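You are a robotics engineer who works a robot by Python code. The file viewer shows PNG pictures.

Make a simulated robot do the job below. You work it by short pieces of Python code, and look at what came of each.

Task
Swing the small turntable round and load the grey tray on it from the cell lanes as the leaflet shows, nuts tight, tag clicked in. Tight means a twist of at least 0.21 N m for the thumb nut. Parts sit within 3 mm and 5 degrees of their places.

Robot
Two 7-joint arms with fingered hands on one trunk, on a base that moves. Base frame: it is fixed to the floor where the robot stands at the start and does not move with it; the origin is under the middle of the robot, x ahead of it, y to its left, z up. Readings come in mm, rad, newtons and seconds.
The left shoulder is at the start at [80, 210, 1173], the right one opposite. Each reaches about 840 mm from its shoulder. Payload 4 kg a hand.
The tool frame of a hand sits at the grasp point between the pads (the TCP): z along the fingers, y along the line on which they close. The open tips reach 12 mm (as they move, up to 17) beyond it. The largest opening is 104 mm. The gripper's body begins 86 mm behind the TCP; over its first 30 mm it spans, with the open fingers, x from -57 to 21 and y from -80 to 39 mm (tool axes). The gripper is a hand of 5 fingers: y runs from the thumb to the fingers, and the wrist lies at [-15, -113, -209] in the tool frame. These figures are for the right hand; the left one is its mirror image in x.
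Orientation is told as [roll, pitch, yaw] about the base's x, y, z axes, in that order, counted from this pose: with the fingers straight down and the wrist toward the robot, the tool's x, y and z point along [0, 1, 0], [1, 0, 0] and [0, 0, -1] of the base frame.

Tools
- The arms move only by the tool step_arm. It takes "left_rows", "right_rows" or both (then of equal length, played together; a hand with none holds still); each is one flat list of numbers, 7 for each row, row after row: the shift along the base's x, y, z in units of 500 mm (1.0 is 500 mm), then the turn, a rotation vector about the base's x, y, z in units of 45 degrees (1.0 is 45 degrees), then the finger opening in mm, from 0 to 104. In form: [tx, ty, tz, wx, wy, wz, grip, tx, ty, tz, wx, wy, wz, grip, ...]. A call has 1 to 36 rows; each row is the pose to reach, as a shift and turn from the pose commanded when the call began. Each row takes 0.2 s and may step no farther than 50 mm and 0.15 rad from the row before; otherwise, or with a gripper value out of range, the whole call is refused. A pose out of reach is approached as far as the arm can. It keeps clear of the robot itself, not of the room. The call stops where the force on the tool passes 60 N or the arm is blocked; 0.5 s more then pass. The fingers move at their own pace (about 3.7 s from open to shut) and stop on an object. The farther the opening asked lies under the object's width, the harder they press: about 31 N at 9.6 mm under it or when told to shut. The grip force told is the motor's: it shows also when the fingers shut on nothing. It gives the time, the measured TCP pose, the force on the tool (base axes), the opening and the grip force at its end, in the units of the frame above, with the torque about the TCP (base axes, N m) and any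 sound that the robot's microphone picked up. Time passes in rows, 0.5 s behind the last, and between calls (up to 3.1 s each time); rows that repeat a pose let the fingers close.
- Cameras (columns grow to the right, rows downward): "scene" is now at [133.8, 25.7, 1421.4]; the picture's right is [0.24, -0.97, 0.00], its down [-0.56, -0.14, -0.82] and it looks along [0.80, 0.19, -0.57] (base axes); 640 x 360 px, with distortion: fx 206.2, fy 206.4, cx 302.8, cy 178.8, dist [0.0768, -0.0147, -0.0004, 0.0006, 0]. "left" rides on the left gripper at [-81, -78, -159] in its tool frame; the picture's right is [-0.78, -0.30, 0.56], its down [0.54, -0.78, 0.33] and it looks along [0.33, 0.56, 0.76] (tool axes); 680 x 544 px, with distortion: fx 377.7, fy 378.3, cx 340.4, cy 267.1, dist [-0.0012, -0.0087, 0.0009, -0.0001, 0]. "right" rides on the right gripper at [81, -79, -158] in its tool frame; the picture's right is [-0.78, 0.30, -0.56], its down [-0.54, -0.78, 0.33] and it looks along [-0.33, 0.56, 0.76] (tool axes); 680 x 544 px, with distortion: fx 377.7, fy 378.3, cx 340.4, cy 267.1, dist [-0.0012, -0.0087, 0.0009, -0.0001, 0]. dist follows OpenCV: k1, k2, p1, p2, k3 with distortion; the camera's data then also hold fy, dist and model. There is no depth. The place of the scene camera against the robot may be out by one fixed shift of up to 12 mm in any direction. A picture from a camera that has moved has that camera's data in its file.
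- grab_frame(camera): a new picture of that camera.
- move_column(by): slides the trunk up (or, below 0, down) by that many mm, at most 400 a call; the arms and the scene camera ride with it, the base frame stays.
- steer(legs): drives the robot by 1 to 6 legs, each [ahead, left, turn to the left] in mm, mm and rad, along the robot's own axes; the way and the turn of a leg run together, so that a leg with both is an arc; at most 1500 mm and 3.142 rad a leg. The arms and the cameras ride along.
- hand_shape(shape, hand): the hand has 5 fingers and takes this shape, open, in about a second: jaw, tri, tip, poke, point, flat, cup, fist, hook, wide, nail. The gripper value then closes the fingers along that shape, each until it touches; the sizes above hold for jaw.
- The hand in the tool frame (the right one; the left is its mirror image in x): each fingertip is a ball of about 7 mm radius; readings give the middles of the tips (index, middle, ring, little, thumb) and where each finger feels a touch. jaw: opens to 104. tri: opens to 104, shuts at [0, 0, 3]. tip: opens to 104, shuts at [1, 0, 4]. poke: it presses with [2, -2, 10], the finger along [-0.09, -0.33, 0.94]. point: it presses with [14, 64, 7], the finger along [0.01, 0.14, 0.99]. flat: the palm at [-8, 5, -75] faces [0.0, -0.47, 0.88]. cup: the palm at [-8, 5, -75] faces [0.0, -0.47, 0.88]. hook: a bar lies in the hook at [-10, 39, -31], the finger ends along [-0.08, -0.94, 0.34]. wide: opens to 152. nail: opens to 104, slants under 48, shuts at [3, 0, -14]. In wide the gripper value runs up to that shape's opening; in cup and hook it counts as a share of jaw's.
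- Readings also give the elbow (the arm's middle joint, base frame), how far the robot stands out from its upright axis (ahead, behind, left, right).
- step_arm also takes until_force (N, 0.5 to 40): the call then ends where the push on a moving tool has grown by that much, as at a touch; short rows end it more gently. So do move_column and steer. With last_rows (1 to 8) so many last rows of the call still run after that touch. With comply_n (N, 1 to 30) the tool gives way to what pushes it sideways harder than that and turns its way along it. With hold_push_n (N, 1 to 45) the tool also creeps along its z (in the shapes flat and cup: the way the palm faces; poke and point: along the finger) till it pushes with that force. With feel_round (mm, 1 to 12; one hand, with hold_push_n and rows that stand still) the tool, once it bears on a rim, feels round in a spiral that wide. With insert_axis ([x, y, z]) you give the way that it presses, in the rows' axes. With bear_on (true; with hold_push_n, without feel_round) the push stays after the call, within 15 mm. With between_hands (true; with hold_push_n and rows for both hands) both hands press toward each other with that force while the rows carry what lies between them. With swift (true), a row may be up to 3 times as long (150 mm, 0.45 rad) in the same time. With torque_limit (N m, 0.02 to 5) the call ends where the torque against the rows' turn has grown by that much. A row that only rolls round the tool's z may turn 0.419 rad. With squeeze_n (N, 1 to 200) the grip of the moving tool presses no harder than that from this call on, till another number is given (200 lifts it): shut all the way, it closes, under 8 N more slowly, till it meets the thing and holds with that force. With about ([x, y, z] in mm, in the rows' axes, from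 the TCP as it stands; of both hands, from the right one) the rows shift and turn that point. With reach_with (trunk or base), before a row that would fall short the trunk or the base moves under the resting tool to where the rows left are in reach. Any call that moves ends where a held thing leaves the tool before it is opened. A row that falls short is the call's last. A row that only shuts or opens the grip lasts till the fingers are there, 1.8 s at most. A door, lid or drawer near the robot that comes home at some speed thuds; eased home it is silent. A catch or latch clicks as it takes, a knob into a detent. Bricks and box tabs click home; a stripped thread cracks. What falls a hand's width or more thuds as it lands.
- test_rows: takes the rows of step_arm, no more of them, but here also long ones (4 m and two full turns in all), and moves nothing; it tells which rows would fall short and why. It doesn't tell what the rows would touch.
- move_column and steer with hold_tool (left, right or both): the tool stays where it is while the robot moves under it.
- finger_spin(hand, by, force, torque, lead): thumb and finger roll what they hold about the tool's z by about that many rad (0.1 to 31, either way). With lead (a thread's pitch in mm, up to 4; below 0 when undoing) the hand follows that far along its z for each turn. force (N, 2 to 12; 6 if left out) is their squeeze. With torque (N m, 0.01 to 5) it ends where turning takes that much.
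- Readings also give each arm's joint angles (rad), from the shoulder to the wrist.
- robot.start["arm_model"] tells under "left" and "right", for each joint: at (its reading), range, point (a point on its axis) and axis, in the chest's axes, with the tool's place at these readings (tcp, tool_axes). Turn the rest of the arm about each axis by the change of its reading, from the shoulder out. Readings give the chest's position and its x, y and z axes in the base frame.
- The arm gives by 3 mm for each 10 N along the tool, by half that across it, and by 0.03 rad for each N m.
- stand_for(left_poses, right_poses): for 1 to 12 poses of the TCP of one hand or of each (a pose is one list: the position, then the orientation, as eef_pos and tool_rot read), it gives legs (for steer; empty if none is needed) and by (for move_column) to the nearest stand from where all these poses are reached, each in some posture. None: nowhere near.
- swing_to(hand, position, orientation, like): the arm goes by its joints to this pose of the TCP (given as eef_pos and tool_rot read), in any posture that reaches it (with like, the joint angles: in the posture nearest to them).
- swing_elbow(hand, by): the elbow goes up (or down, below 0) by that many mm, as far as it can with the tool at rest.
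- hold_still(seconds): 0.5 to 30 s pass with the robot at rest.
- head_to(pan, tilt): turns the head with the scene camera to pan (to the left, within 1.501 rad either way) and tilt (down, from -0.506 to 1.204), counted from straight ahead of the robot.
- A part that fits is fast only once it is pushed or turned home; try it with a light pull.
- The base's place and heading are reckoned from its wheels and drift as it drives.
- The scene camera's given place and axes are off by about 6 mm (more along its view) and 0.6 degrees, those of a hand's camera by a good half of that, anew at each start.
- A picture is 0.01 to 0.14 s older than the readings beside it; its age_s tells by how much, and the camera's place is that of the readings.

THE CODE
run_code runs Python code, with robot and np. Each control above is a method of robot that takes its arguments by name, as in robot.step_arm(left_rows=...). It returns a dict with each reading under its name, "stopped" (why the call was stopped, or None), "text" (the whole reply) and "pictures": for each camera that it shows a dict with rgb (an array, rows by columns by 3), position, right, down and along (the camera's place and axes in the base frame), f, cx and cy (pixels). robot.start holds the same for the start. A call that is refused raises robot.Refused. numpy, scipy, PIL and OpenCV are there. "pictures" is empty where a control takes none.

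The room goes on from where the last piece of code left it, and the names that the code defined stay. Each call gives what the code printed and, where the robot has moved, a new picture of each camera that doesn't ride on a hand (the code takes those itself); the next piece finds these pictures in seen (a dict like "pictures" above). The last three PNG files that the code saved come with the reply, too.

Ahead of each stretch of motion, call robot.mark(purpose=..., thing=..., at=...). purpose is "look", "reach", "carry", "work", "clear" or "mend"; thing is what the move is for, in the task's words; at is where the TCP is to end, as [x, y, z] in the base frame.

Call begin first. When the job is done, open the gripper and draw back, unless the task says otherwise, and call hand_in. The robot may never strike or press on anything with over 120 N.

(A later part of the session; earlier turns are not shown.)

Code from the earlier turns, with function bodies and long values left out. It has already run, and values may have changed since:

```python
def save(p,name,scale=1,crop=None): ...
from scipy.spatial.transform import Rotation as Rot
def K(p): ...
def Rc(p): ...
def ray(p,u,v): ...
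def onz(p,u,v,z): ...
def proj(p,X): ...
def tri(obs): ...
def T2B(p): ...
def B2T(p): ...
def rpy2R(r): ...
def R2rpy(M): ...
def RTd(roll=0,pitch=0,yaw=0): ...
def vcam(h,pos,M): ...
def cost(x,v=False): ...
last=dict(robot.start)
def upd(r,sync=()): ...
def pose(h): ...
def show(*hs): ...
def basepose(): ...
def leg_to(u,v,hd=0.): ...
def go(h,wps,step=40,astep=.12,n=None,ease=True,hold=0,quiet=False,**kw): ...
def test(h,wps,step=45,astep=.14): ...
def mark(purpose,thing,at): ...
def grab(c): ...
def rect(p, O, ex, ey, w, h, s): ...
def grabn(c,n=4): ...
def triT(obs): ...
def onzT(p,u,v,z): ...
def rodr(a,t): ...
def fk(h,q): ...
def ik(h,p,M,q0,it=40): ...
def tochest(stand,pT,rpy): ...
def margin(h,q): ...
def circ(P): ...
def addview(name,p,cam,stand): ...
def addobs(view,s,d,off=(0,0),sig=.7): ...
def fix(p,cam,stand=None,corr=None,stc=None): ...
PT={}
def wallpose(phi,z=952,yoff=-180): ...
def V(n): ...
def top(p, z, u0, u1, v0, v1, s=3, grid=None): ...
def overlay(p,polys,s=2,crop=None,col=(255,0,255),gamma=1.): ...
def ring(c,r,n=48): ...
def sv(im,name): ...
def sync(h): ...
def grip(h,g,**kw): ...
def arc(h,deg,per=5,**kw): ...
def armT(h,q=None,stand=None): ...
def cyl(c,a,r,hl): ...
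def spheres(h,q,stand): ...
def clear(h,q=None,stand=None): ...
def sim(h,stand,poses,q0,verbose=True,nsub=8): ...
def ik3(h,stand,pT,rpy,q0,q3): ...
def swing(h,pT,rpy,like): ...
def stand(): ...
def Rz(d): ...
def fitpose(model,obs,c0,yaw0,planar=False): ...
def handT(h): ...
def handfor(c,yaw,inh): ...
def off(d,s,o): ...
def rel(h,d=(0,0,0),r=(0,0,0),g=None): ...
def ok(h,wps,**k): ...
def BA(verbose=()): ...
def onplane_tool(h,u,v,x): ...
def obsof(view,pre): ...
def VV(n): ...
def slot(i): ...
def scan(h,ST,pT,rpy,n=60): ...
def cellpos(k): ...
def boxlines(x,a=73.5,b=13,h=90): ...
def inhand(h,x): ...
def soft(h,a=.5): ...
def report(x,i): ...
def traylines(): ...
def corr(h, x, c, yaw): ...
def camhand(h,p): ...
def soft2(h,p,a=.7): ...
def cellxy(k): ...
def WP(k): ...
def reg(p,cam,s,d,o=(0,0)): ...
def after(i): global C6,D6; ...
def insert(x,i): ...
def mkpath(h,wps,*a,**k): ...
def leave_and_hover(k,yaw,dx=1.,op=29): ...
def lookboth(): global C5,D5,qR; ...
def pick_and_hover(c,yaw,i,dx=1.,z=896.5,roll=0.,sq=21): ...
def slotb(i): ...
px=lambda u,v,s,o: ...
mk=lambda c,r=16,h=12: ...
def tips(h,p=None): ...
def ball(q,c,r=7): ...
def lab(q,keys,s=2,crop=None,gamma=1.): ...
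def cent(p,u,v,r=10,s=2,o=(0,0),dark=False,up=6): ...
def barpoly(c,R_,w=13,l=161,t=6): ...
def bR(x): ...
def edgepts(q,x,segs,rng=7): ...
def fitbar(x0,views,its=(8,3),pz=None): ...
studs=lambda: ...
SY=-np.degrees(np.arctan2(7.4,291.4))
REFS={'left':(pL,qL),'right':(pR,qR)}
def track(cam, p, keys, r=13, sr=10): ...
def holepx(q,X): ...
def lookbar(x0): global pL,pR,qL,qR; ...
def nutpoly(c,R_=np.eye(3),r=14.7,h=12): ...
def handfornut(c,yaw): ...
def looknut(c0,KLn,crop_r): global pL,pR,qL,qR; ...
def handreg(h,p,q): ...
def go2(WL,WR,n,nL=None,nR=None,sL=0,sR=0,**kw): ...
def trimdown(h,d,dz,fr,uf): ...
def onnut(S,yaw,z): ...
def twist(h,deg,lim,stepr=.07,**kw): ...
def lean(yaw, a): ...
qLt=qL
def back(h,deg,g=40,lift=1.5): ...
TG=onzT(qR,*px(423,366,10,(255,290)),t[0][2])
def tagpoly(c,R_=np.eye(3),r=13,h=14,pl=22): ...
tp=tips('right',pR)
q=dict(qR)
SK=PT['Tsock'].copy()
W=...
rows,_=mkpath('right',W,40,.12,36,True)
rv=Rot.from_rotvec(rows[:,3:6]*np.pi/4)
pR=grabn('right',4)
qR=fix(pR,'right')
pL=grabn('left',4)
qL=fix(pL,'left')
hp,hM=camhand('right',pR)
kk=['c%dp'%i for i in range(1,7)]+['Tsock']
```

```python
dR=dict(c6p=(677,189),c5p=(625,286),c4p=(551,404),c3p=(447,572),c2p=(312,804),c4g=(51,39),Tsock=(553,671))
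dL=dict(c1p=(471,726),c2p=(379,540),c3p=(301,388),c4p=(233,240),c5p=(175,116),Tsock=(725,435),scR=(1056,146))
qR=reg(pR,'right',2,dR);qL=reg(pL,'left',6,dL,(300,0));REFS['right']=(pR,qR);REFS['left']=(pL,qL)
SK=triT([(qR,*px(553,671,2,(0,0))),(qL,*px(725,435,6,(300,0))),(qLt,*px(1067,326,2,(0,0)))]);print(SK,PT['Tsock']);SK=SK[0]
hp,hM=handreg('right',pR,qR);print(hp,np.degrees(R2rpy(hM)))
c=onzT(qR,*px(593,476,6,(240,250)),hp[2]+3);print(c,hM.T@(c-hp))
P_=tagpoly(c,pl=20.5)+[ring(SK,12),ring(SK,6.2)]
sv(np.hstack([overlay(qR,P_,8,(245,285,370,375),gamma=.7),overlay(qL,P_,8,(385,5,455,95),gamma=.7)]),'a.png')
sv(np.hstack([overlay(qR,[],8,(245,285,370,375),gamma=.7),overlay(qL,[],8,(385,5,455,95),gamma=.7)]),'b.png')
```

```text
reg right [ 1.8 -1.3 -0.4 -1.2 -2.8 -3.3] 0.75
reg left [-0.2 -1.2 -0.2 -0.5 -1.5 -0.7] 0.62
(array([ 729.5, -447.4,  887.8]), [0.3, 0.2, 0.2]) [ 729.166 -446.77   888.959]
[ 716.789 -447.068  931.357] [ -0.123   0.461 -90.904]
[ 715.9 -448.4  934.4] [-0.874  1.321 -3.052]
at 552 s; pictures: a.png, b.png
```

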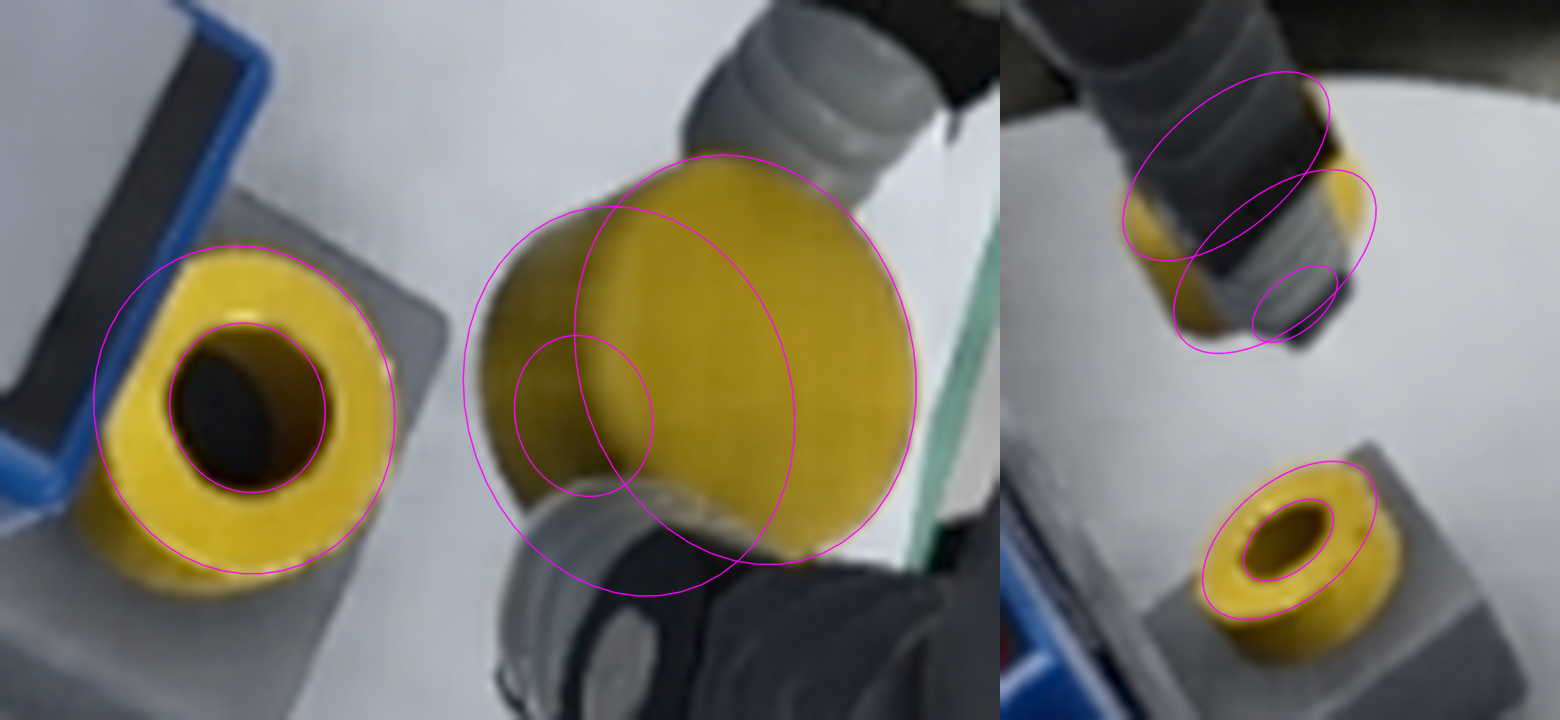

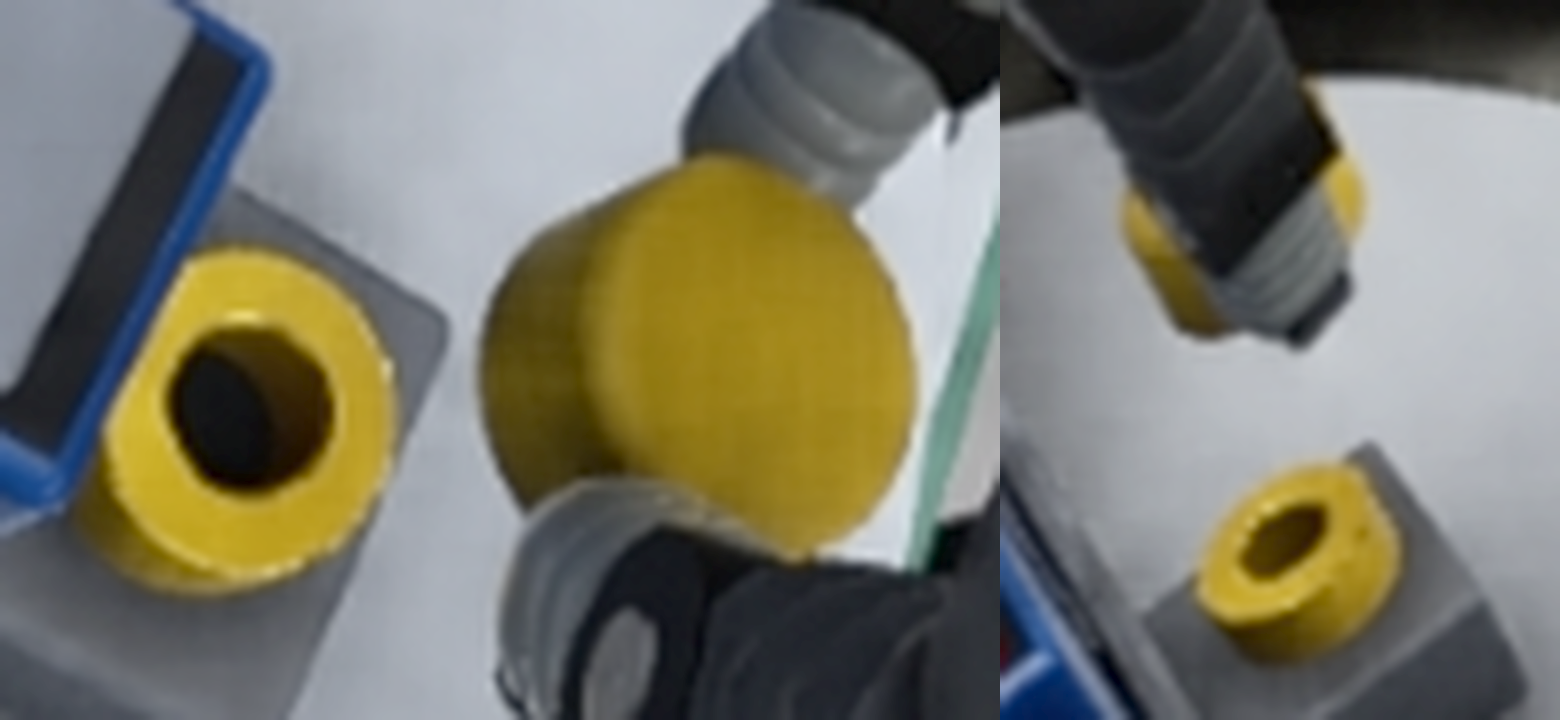

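```python
TIN=hM.T@(c-hp);SK=np.array([729.4,-447.3,888.0])
d=SK+[0,0,23.5]-c;print(d)
go('right',[rel('right',d,(0.1,-.3,0))],n=6,until_force=3)
def looktag():
    global pR,pL,qR,qL
    pR=grabn('right',4);pL=grabn('left',4);qR=track('right',pR,['c6p','c5p','c4p','c3p','c2p']);qL=track('left',pL,['c1p','c2p','c3p','c4p','c5p','c1g','c2g','scR','scL'])
    hp,hM=handreg('right',pR,qR);c=hp+hM@TIN;print('hand',hp.round(2),np.degrees(R2rpy(hM)).round(2),'tag top - socket',(c-SK).round(2))
    P_=tagpoly(c,r=12.8,h=12.5,pl=19)+[ring(SK,12),ring(SK,6.2)]
    sv(np.vstack([np.hstack([overlay(qR,p_,7,(255,285,380,375),gamma=.7),overlay(qL,p_,9,(375,25,465,95),gamma=.7)]) for p_ in (P_,[])]),'a.png');return hp,hM,c
hp,hM,c=looktag();save(pR,'b.png',2)
```

```text
[ 13.5   1.1 -22.9]
t 554.0 stopped None []
right T [ 730.4 -445.7  909.1] [  0.3   0.2 -91.1] F(T) [ 0.5 -0.1 -0.1] M [ 0.01 -0.03  0.01] w 23.6 gf 16.1 q [-0.759, 1.281, -1.908, 1.121, 1.662, -1.751, -2.786] elb [ 828. -585. 1242.]
   right_touch [[-0.4, 13.7, 2.8], None, None, None, [0.2, -10.4, 2.7]]
right ['c6p', 'c5p', 'c4p', 'c3p', 'c2p']
reg right [ 1.2 -0.3  0.6  1.5 -0.8 -6. ] 0.33
left ['c1p', 'c2p', 'c3p', 'c4p', 'c5p', 'c1g', 'c2g', 'scR', 'scL']
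reg left [-0.2 -1.  -0.   0.2 -1.6 -0.4] 0.15
hand [ 729.98 -446.26  908.99] [  0.02   0.35 -90.92] tag top - socket [-0.31 -0.29 24.03]
at 554 s; pictures: scene, a.png, b.png
```

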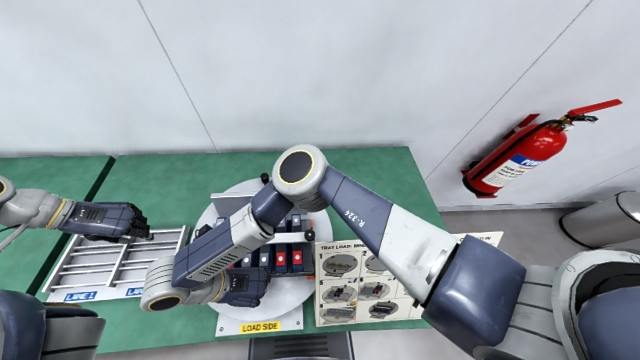

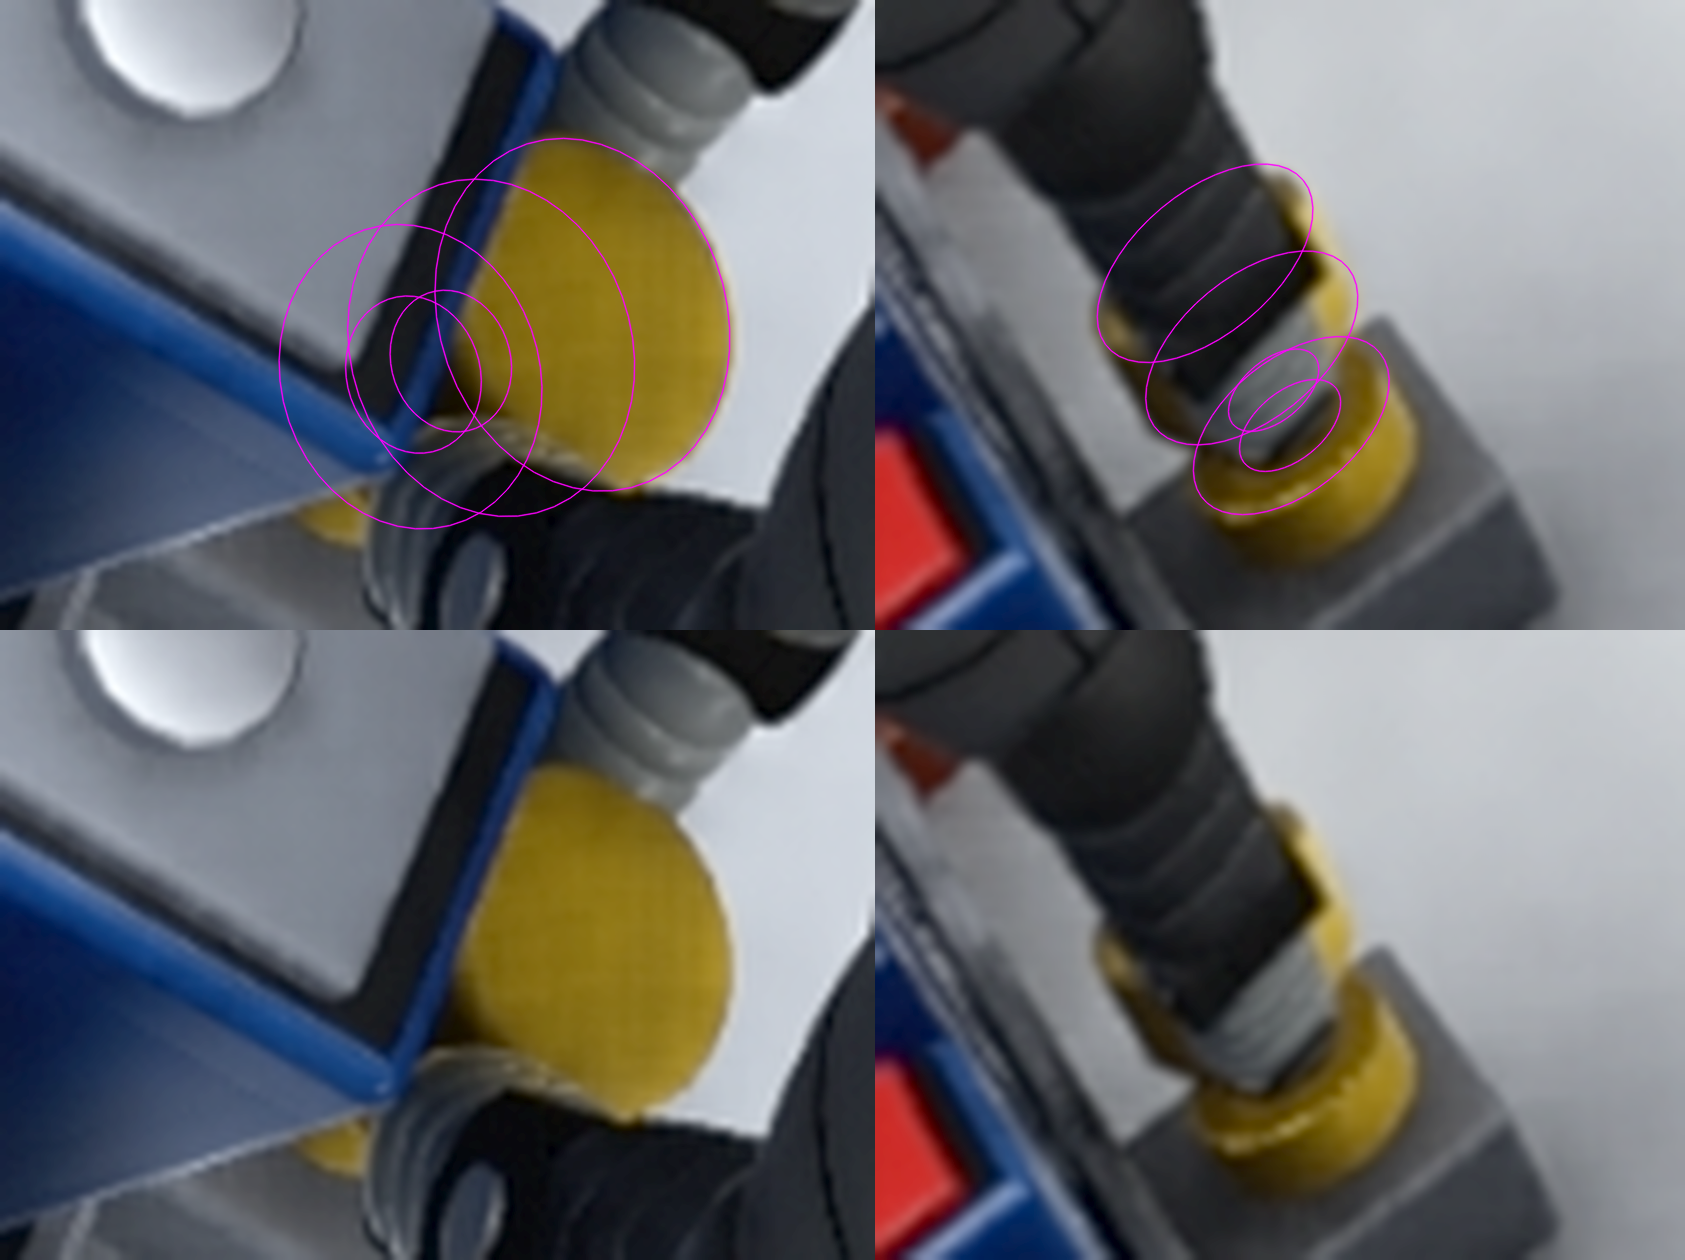

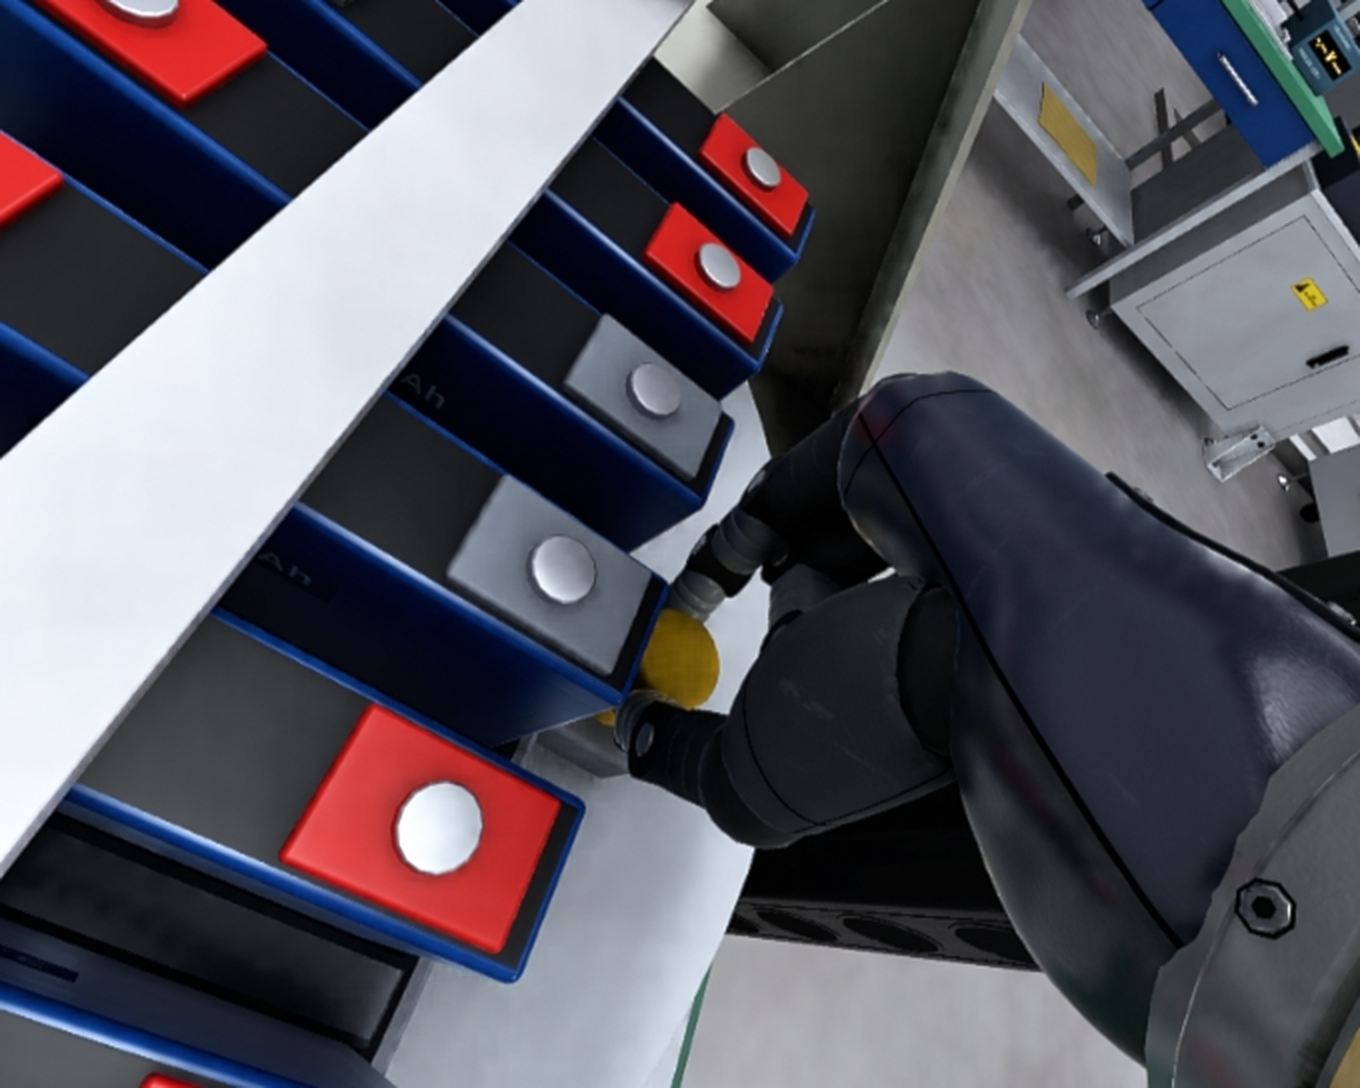

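```python
go('right',[rel('right',(0,.2,-13))],n=9,until_force=4)
hp,hM,c=looktag();print(last['text'].split('head pan')[1])
```

```text
t 556.4 stopped stopped in row 9 (right hand): the force on the tool changed by as much as was asked; the commanded pose now lies on the row's line, as far along as the tool got ['heard: snap']
right T [ 731.4 -445.2  898.2] [  0.3   0.1 -91.1] F(T) [ 1.6 -0.7 -2.5] M [-0.06 -0.02 -0.03] w 23.4 gf 16.1 q [-0.77, 1.257, -1.911, 1.091, 1.646, -1.738, -2.798] elb [ 827. -585. 1233.]
   right_touch [[0.2, 14.5, 2.7], None, None, None, [-0.1, -10.5, 2.2]]
right ['c6p', 'c5p', 'c4p', 'c3p', 'c2p']
reg right [ 1.6 -0.7  0.7  0.9 -1.  -4.7] 0.2
left ['c1p', 'c2p', 'c3p', 'c4p', 'c5p', 'c1g', 'c2g', 'scR', 'scL']
reg left [-0.5 -0.9  0.   0.  -1.2 -0.6] 0.19
hand [ 730.08 -445.96  898.61] [  0.01   0.34 -90.95] tag top - socket [-0.22  0.02 13.66]
, tilt: [-0.051, 0.977]
heard: snap
stopped in row 9 (right hand): the force on the tool changed by as much as was asked; the commanded pose now lies on the row's line, as far along as the tool got
at 556 s; pictures: scene, a.png
```

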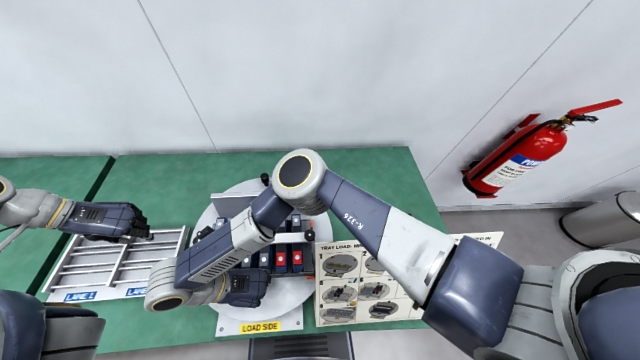

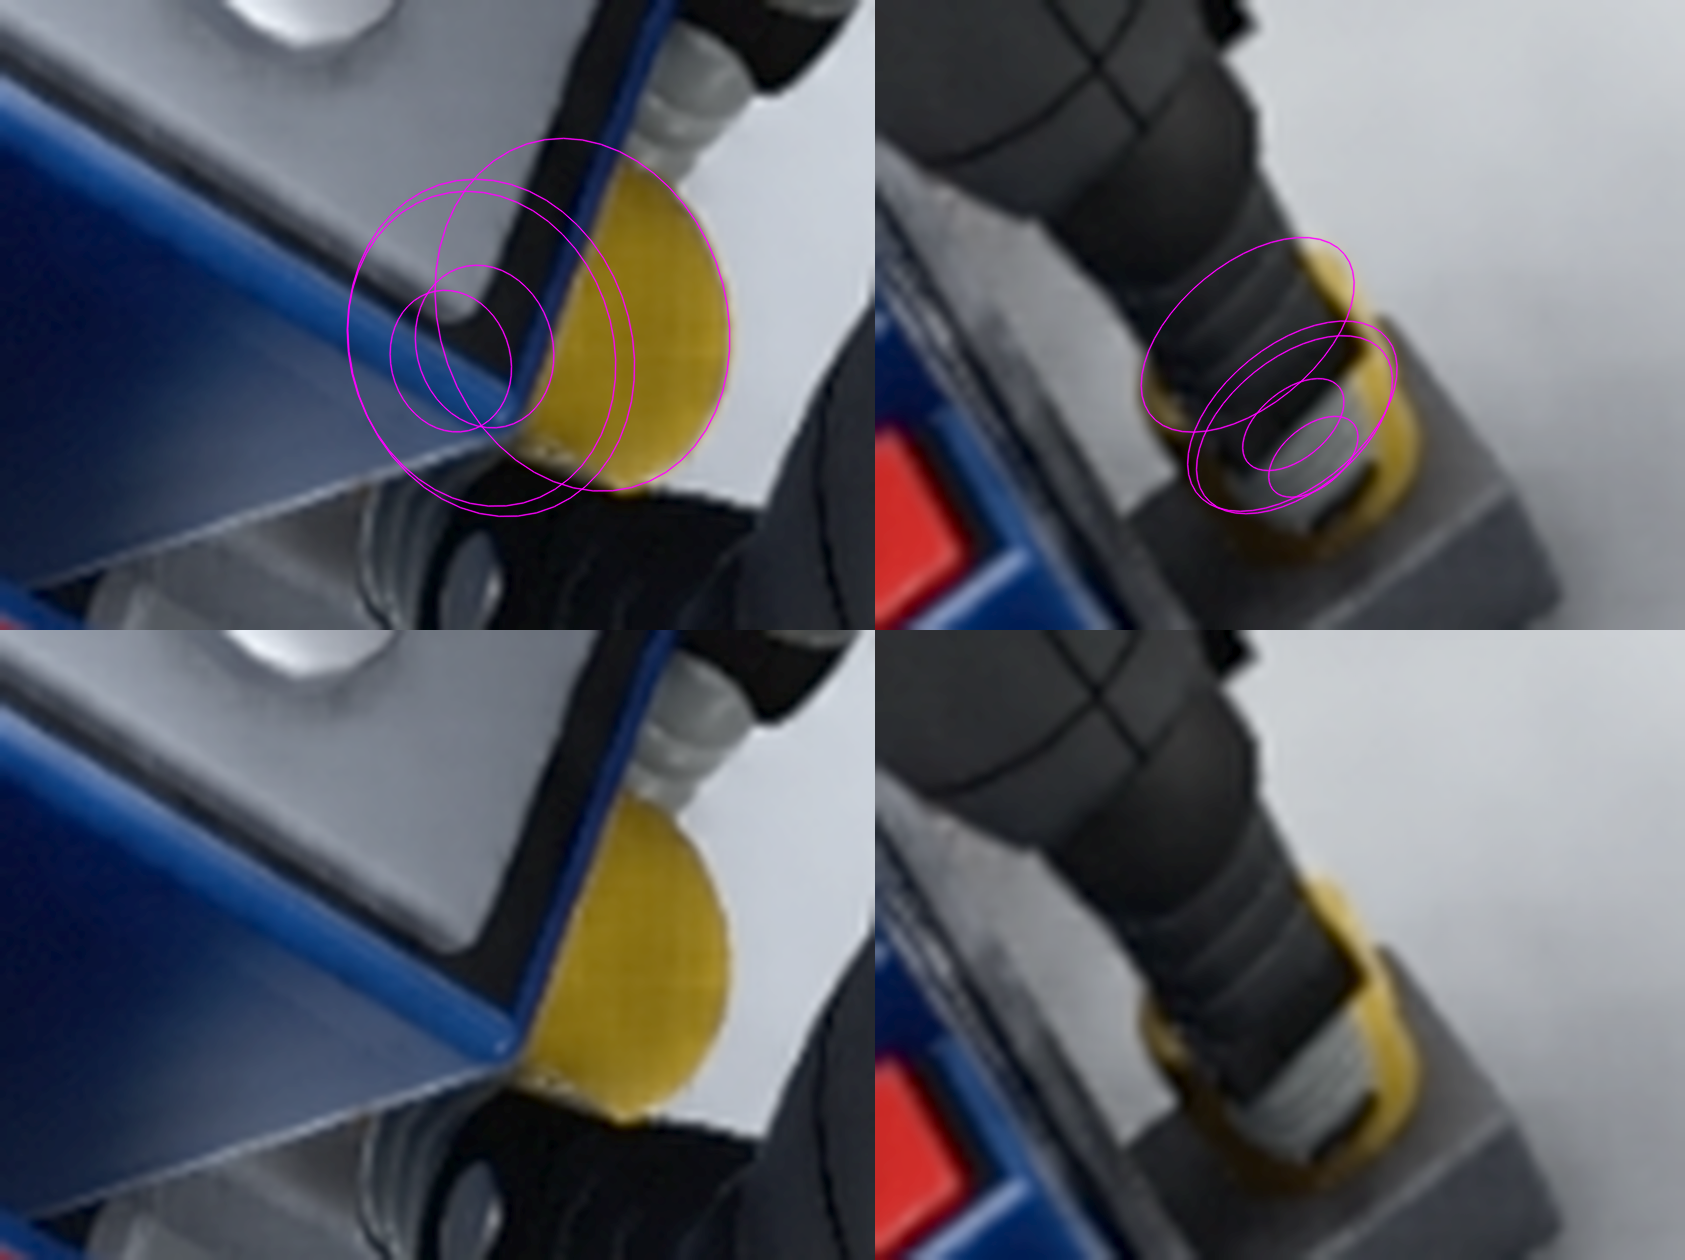

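```python
mark('work','tag',(730,-446,897.5))
go('right',[rel('right',(0.2,0,-3.2))],n=3,hold=2,until_force=12);print(last.get('right_mean force'))
hp,hM,c=looktag()
go('right',[rel('right',(0,0,3.4))],n=3,hold=3);print(last.get('right_mean force'))
hp,hM,c=looktag();print(last['text'].split('head pan')[1])
```

```text
t 557.5 stopped None []
right T [ 728.7 -445.   897.8] [  0.2   0.2 -91.2] F(T) [ 0.2 -0.8  6.3] M [-0.    0.02 -0.04] w 23.4 gf 15.9 q [-0.771, 1.255, -1.909, 1.089, 1.644, -1.738, -2.8] elb [ 827. -585. 1233.]
   right_touch [[1.2, 14.2, 3.8], None, None, None, [0.2, -10.1, 2.6]]
[0.17, -0.54, 6.22]
right ['c6p', 'c5p', 'c4p', 'c3p', 'c2p']
reg right [ 0.2  0.  -0.4  0.4 -1.9 -4.8] 0.49
left ['c1p', 'c2p', 'c3p', 'c4p', 'c5p', 'c1g', 'c2g', 'scR', 'scL']
reg left [-0.5 -1.  -0.   0.2 -1.3 -0.3] 0.14
hand [ 729.59 -446.26  897.78] [  0.19   0.24 -90.98] tag top - socket [-0.72 -0.28 12.83]
t 558.8 stopped None []
right T [ 730.3 -445.5  898.1] [  0.3   0.2 -91. ] F(T) [ 0.7 -1.2 -0.7] M [-0.04  0.02  0.  ] w 23.4 gf 16.5 q [-0.77, 1.255, -1.908, 1.094, 1.644, -1.74, -2.796] elb [ 828. -585. 1231.]
   right_touch [[1.1, 14.0, 4.4], None, None, None, [0.5, -10.5, 3.1]]
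[0.54, -1.11, -0.85]
right ['c6p', 'c5p', 'c4p', 'c3p', 'c2p']
reg right [-0.5 -0.9  0.9  1.7 -2.2 -4.9] 0.33
left ['c1p', 'c2p', 'c3p', 'c4p', 'c5p', 'c1g', 'c2g', 'scR', 'scL']
reg left [-0.4 -1.   0.1  0.4 -1.3 -0.3] 0.12
hand [ 729.48 -446.14  898.8 ] [  0.12   0.37 -91.  ] tag top - socket [-0.83 -0.16 13.84]
, tilt: [-0.051, 0.977]
at 559 s; pictures: scene, a.png
```

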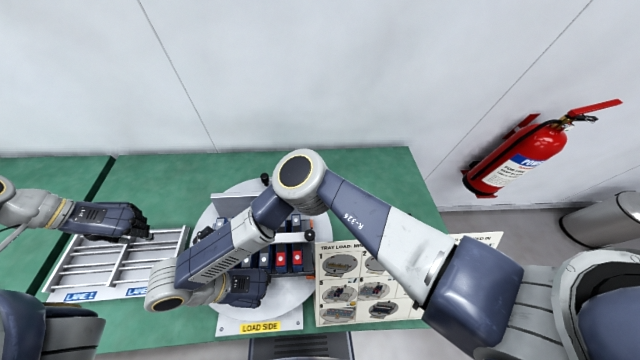

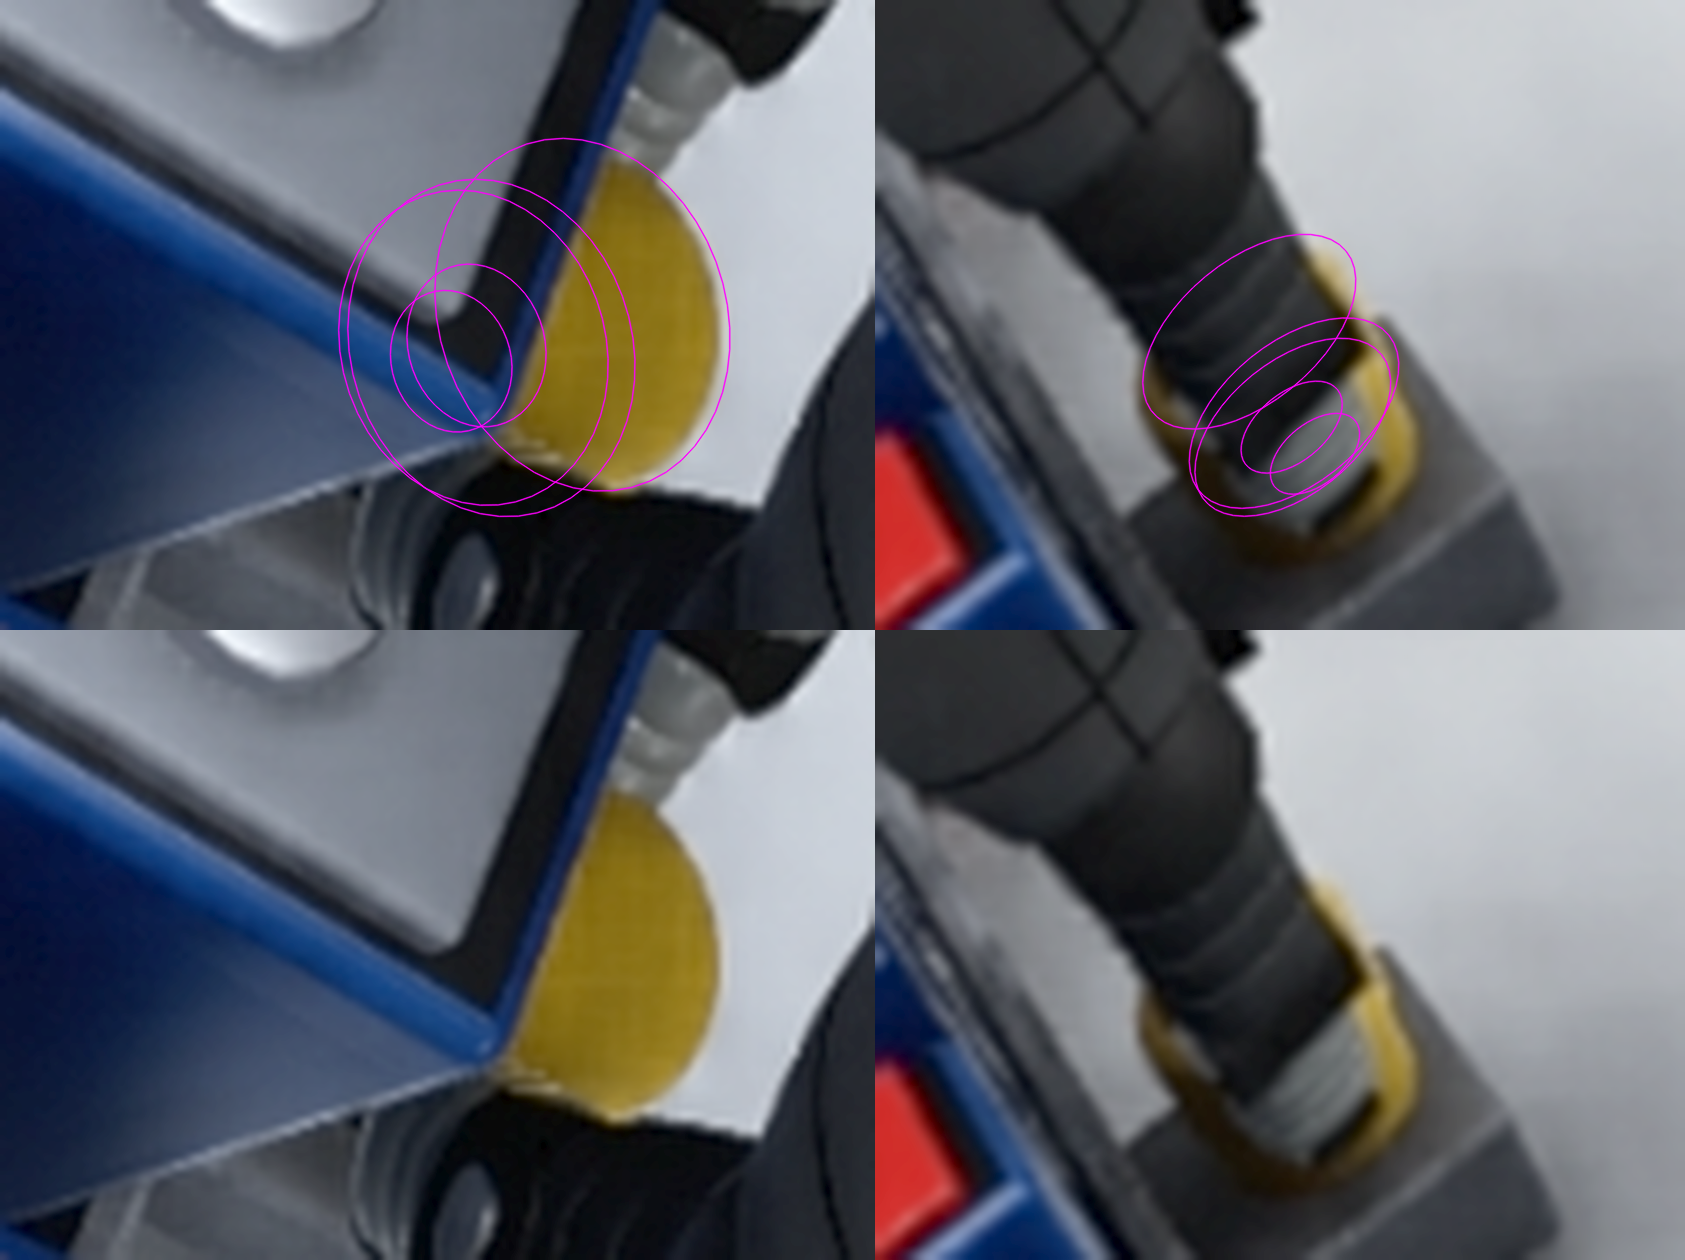

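```python
go('right',[rel('right',(0,0,1.1))],n=1,hold=3);print(last.get('right_mean force'))
hp,hM,c=looktag();print(last['text'].split('head pan')[1])
```

```text
t 559.8 stopped None []
right T [ 730.7 -445.5  898.2] [  0.3   0.2 -91. ] F(T) [-0.7 -0.4 -2.5] M [ 0.01  0.03 -0.01] w 23.3 gf 16.0 q [-0.768, 1.255, -1.908, 1.094, 1.642, -1.74, -2.798] elb [ 826. -587. 1236.]
   right_touch [[1.1, 13.4, 3.3], None, None, None, [-0.3, -11.4, 2.9]]
[-1.25, -0.67, -1.66]
right ['c6p', 'c5p', 'c4p', 'c3p', 'c2p']
reg right [-0.4 -1.   0.8  0.9 -2.7 -4.9] 0.28
left ['c1p', 'c2p', 'c3p', 'c4p', 'c5p', 'c1g', 'c2g', 'scR', 'scL']
reg left [-0.4 -1.   0.1  0.4 -1.3 -0.3] 0.12
hand [ 729.86 -446.07  899.03] [  0.11   0.43 -91.02] tag top - socket [-0.45 -0.1  14.07]
, tilt: [-0.051, 0.977]
at 560 s; pictures: scene, a.png
```

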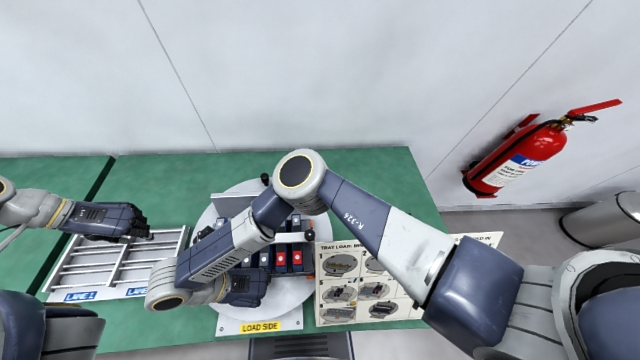

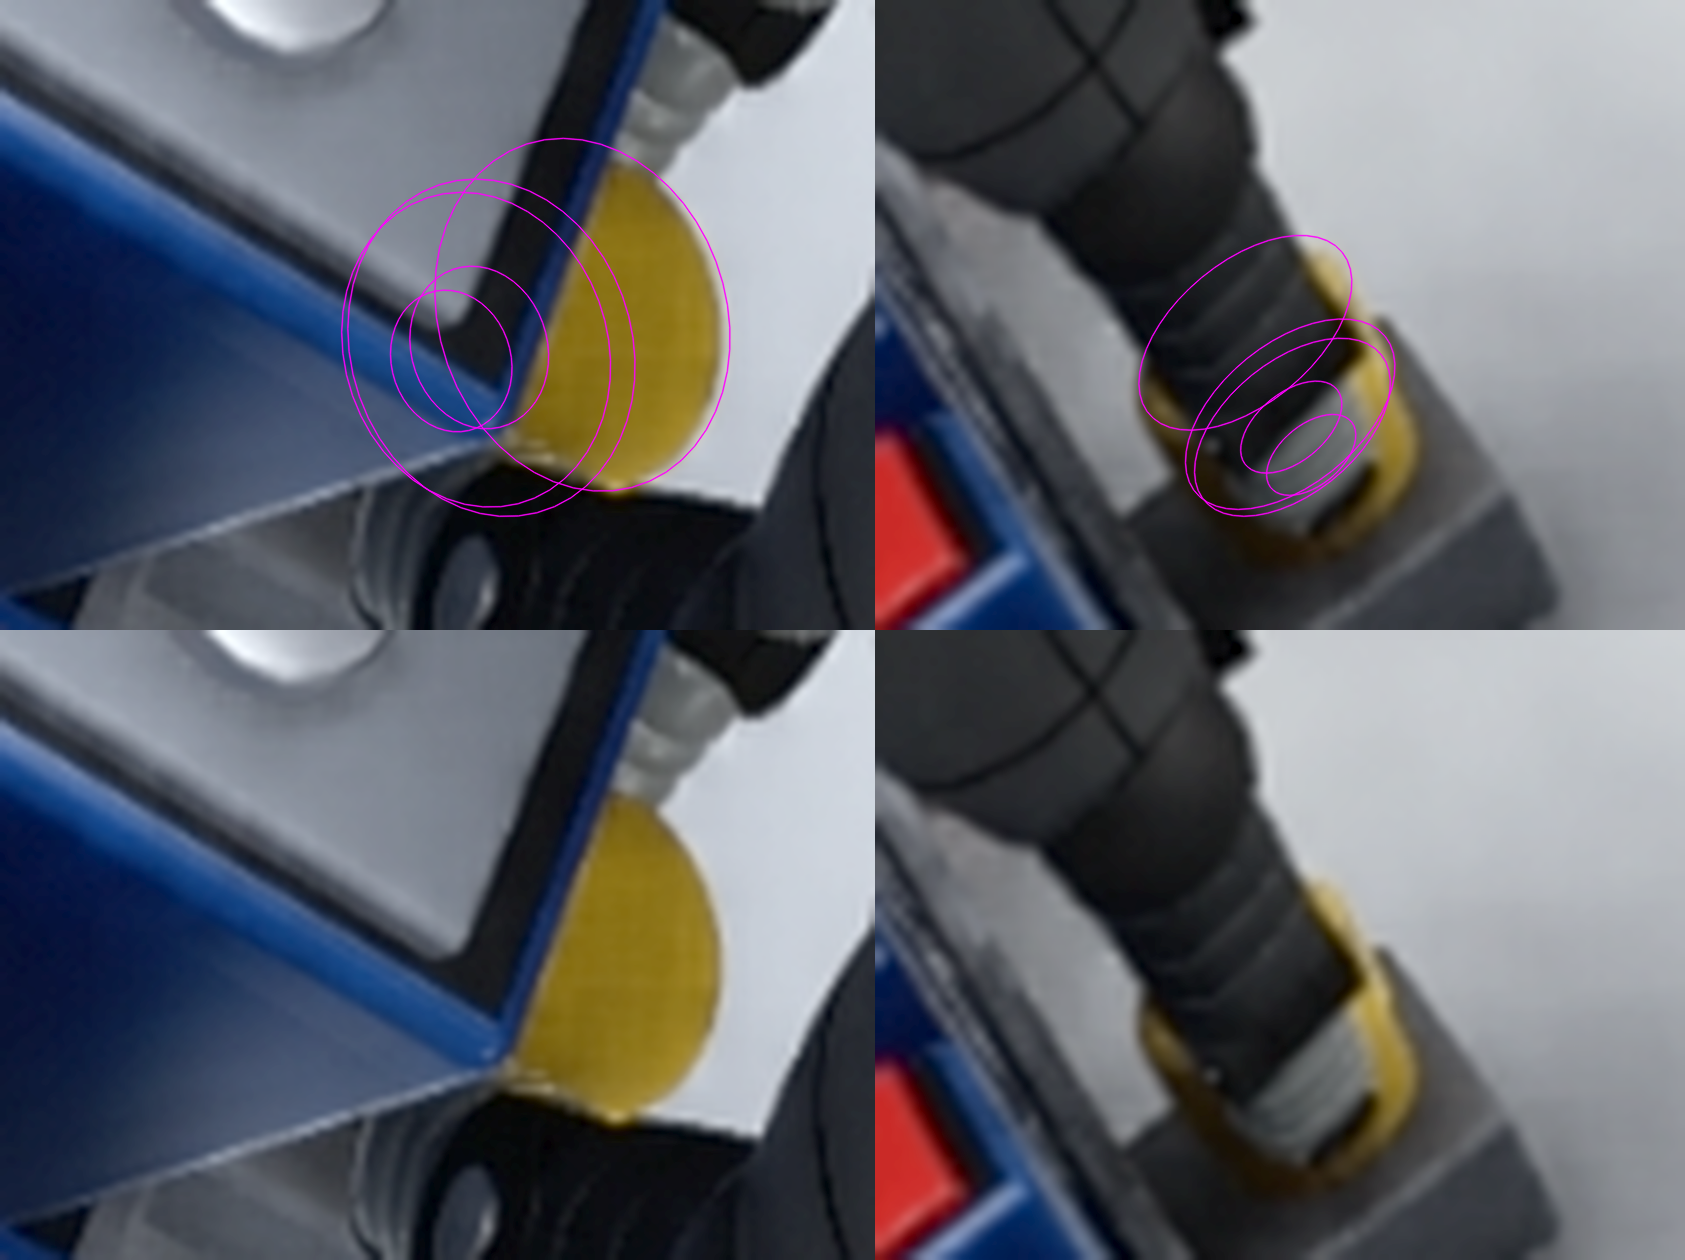

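```python
W=[((719,-447,935),(0,0,268.5),44),((722,-452,1000),(0,0,252),44),((830,-510,1050),(0,0,195),44),((950,-690,1090),(0,0,125),44)]
sim('right',stand(),W,last['right_joint angles']);ok('right',W)
mark('clear','tag',W[-1][0])
go('right',[rel('right',(-.3,0,-1),g=42)],n=1,hold=3)
go('right',W,n=24);print(clear('right'))
pR=grabn('right',4);pL=grabn('left',4);pS=grabn('scene',4)
qL=track('left',pL,['c1p','c2p','c3p','c4p','c5p','c1g','c2g','scR','scL'])
P_=[ring(SK+[0,0,13.3],12.8),ring(SK,12)]+barpoly(np.array([830.4,-450,965.3]),Rz(SY),l=160,t=10)[:1]
sv(overlay(qL,P_,4,(230,0,610,260),gamma=.8),'a.png');save(pR,'b.png',2);save(pS,'c.png',4,(170,150,520,350))
```

```text
[ 719 -447  935] [  0.   0. 268.] err 0.000 m 0.21 [-0.74  1.31 -1.87  1.19  1.69 -1.8  -2.74] elb [ 834. -585. 1249.] wr [ 707. -333. 1144.] (105, 'elbow')
[ 722 -452 1000] [  0   0 252] err 0.001 m 0.14 [-0.63  1.4  -1.75  1.27  1.85 -1.87 -2.48] elb [ 857. -610. 1273.] wr [ 743. -339. 1209.] (112, 'hand')
[ 830 -510 1050] [  0   0 195] err 0.000 m 0.25 [-0.09  1.45 -1.64  1.32  2.06 -1.76 -1.99] elb [ 900. -764. 1286.] wr [ 936. -466. 1259.] (75, 'hand')
[ 950 -690 1090] [  0   0 125] err 0.000 m 0.49 [ 0.72  1.5  -1.57  1.43  2.15 -1.52 -1.51] elb [ 808. -980. 1299.] wr [1027. -774. 1299.] (70, 'hand')
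t 561.1 stopped None []
right T [ 730.5 -445.2  898. ] [  0.3   0.2 -91. ] F(T) [-0.3  0.1 -0.5] M [-0.   -0.01 -0.01] w 42.2 gf 0.1 q [-0.768, 1.255, -1.908, 1.094, 1.641, -1.74, -2.796] elb [ 822. -584. 1236.]
t 566.4 stopped None []
right T [ 949.7 -691.9 1091.2] [  0.1   0.3 124.5] F(T) [0.2 0.1 0. ] M [ 0.02 -0.02  0.04] w 44.7 gf 0.0 q [0.735, 1.557, -1.618, 1.464, 2.203, -1.468, -1.52] elb [ 806. -983. 1319.]
(153, 'hand')
left ['c1p', 'c2p', 'c3p', 'c4p', 'c5p', 'c1g', 'c2g', 'scR', 'scL']
reg left [-0.6 -1.  -0.1  0.7 -1.2 -0.4] 0.14
at 566 s; pictures: scene, a.png, b.png, c.png
```

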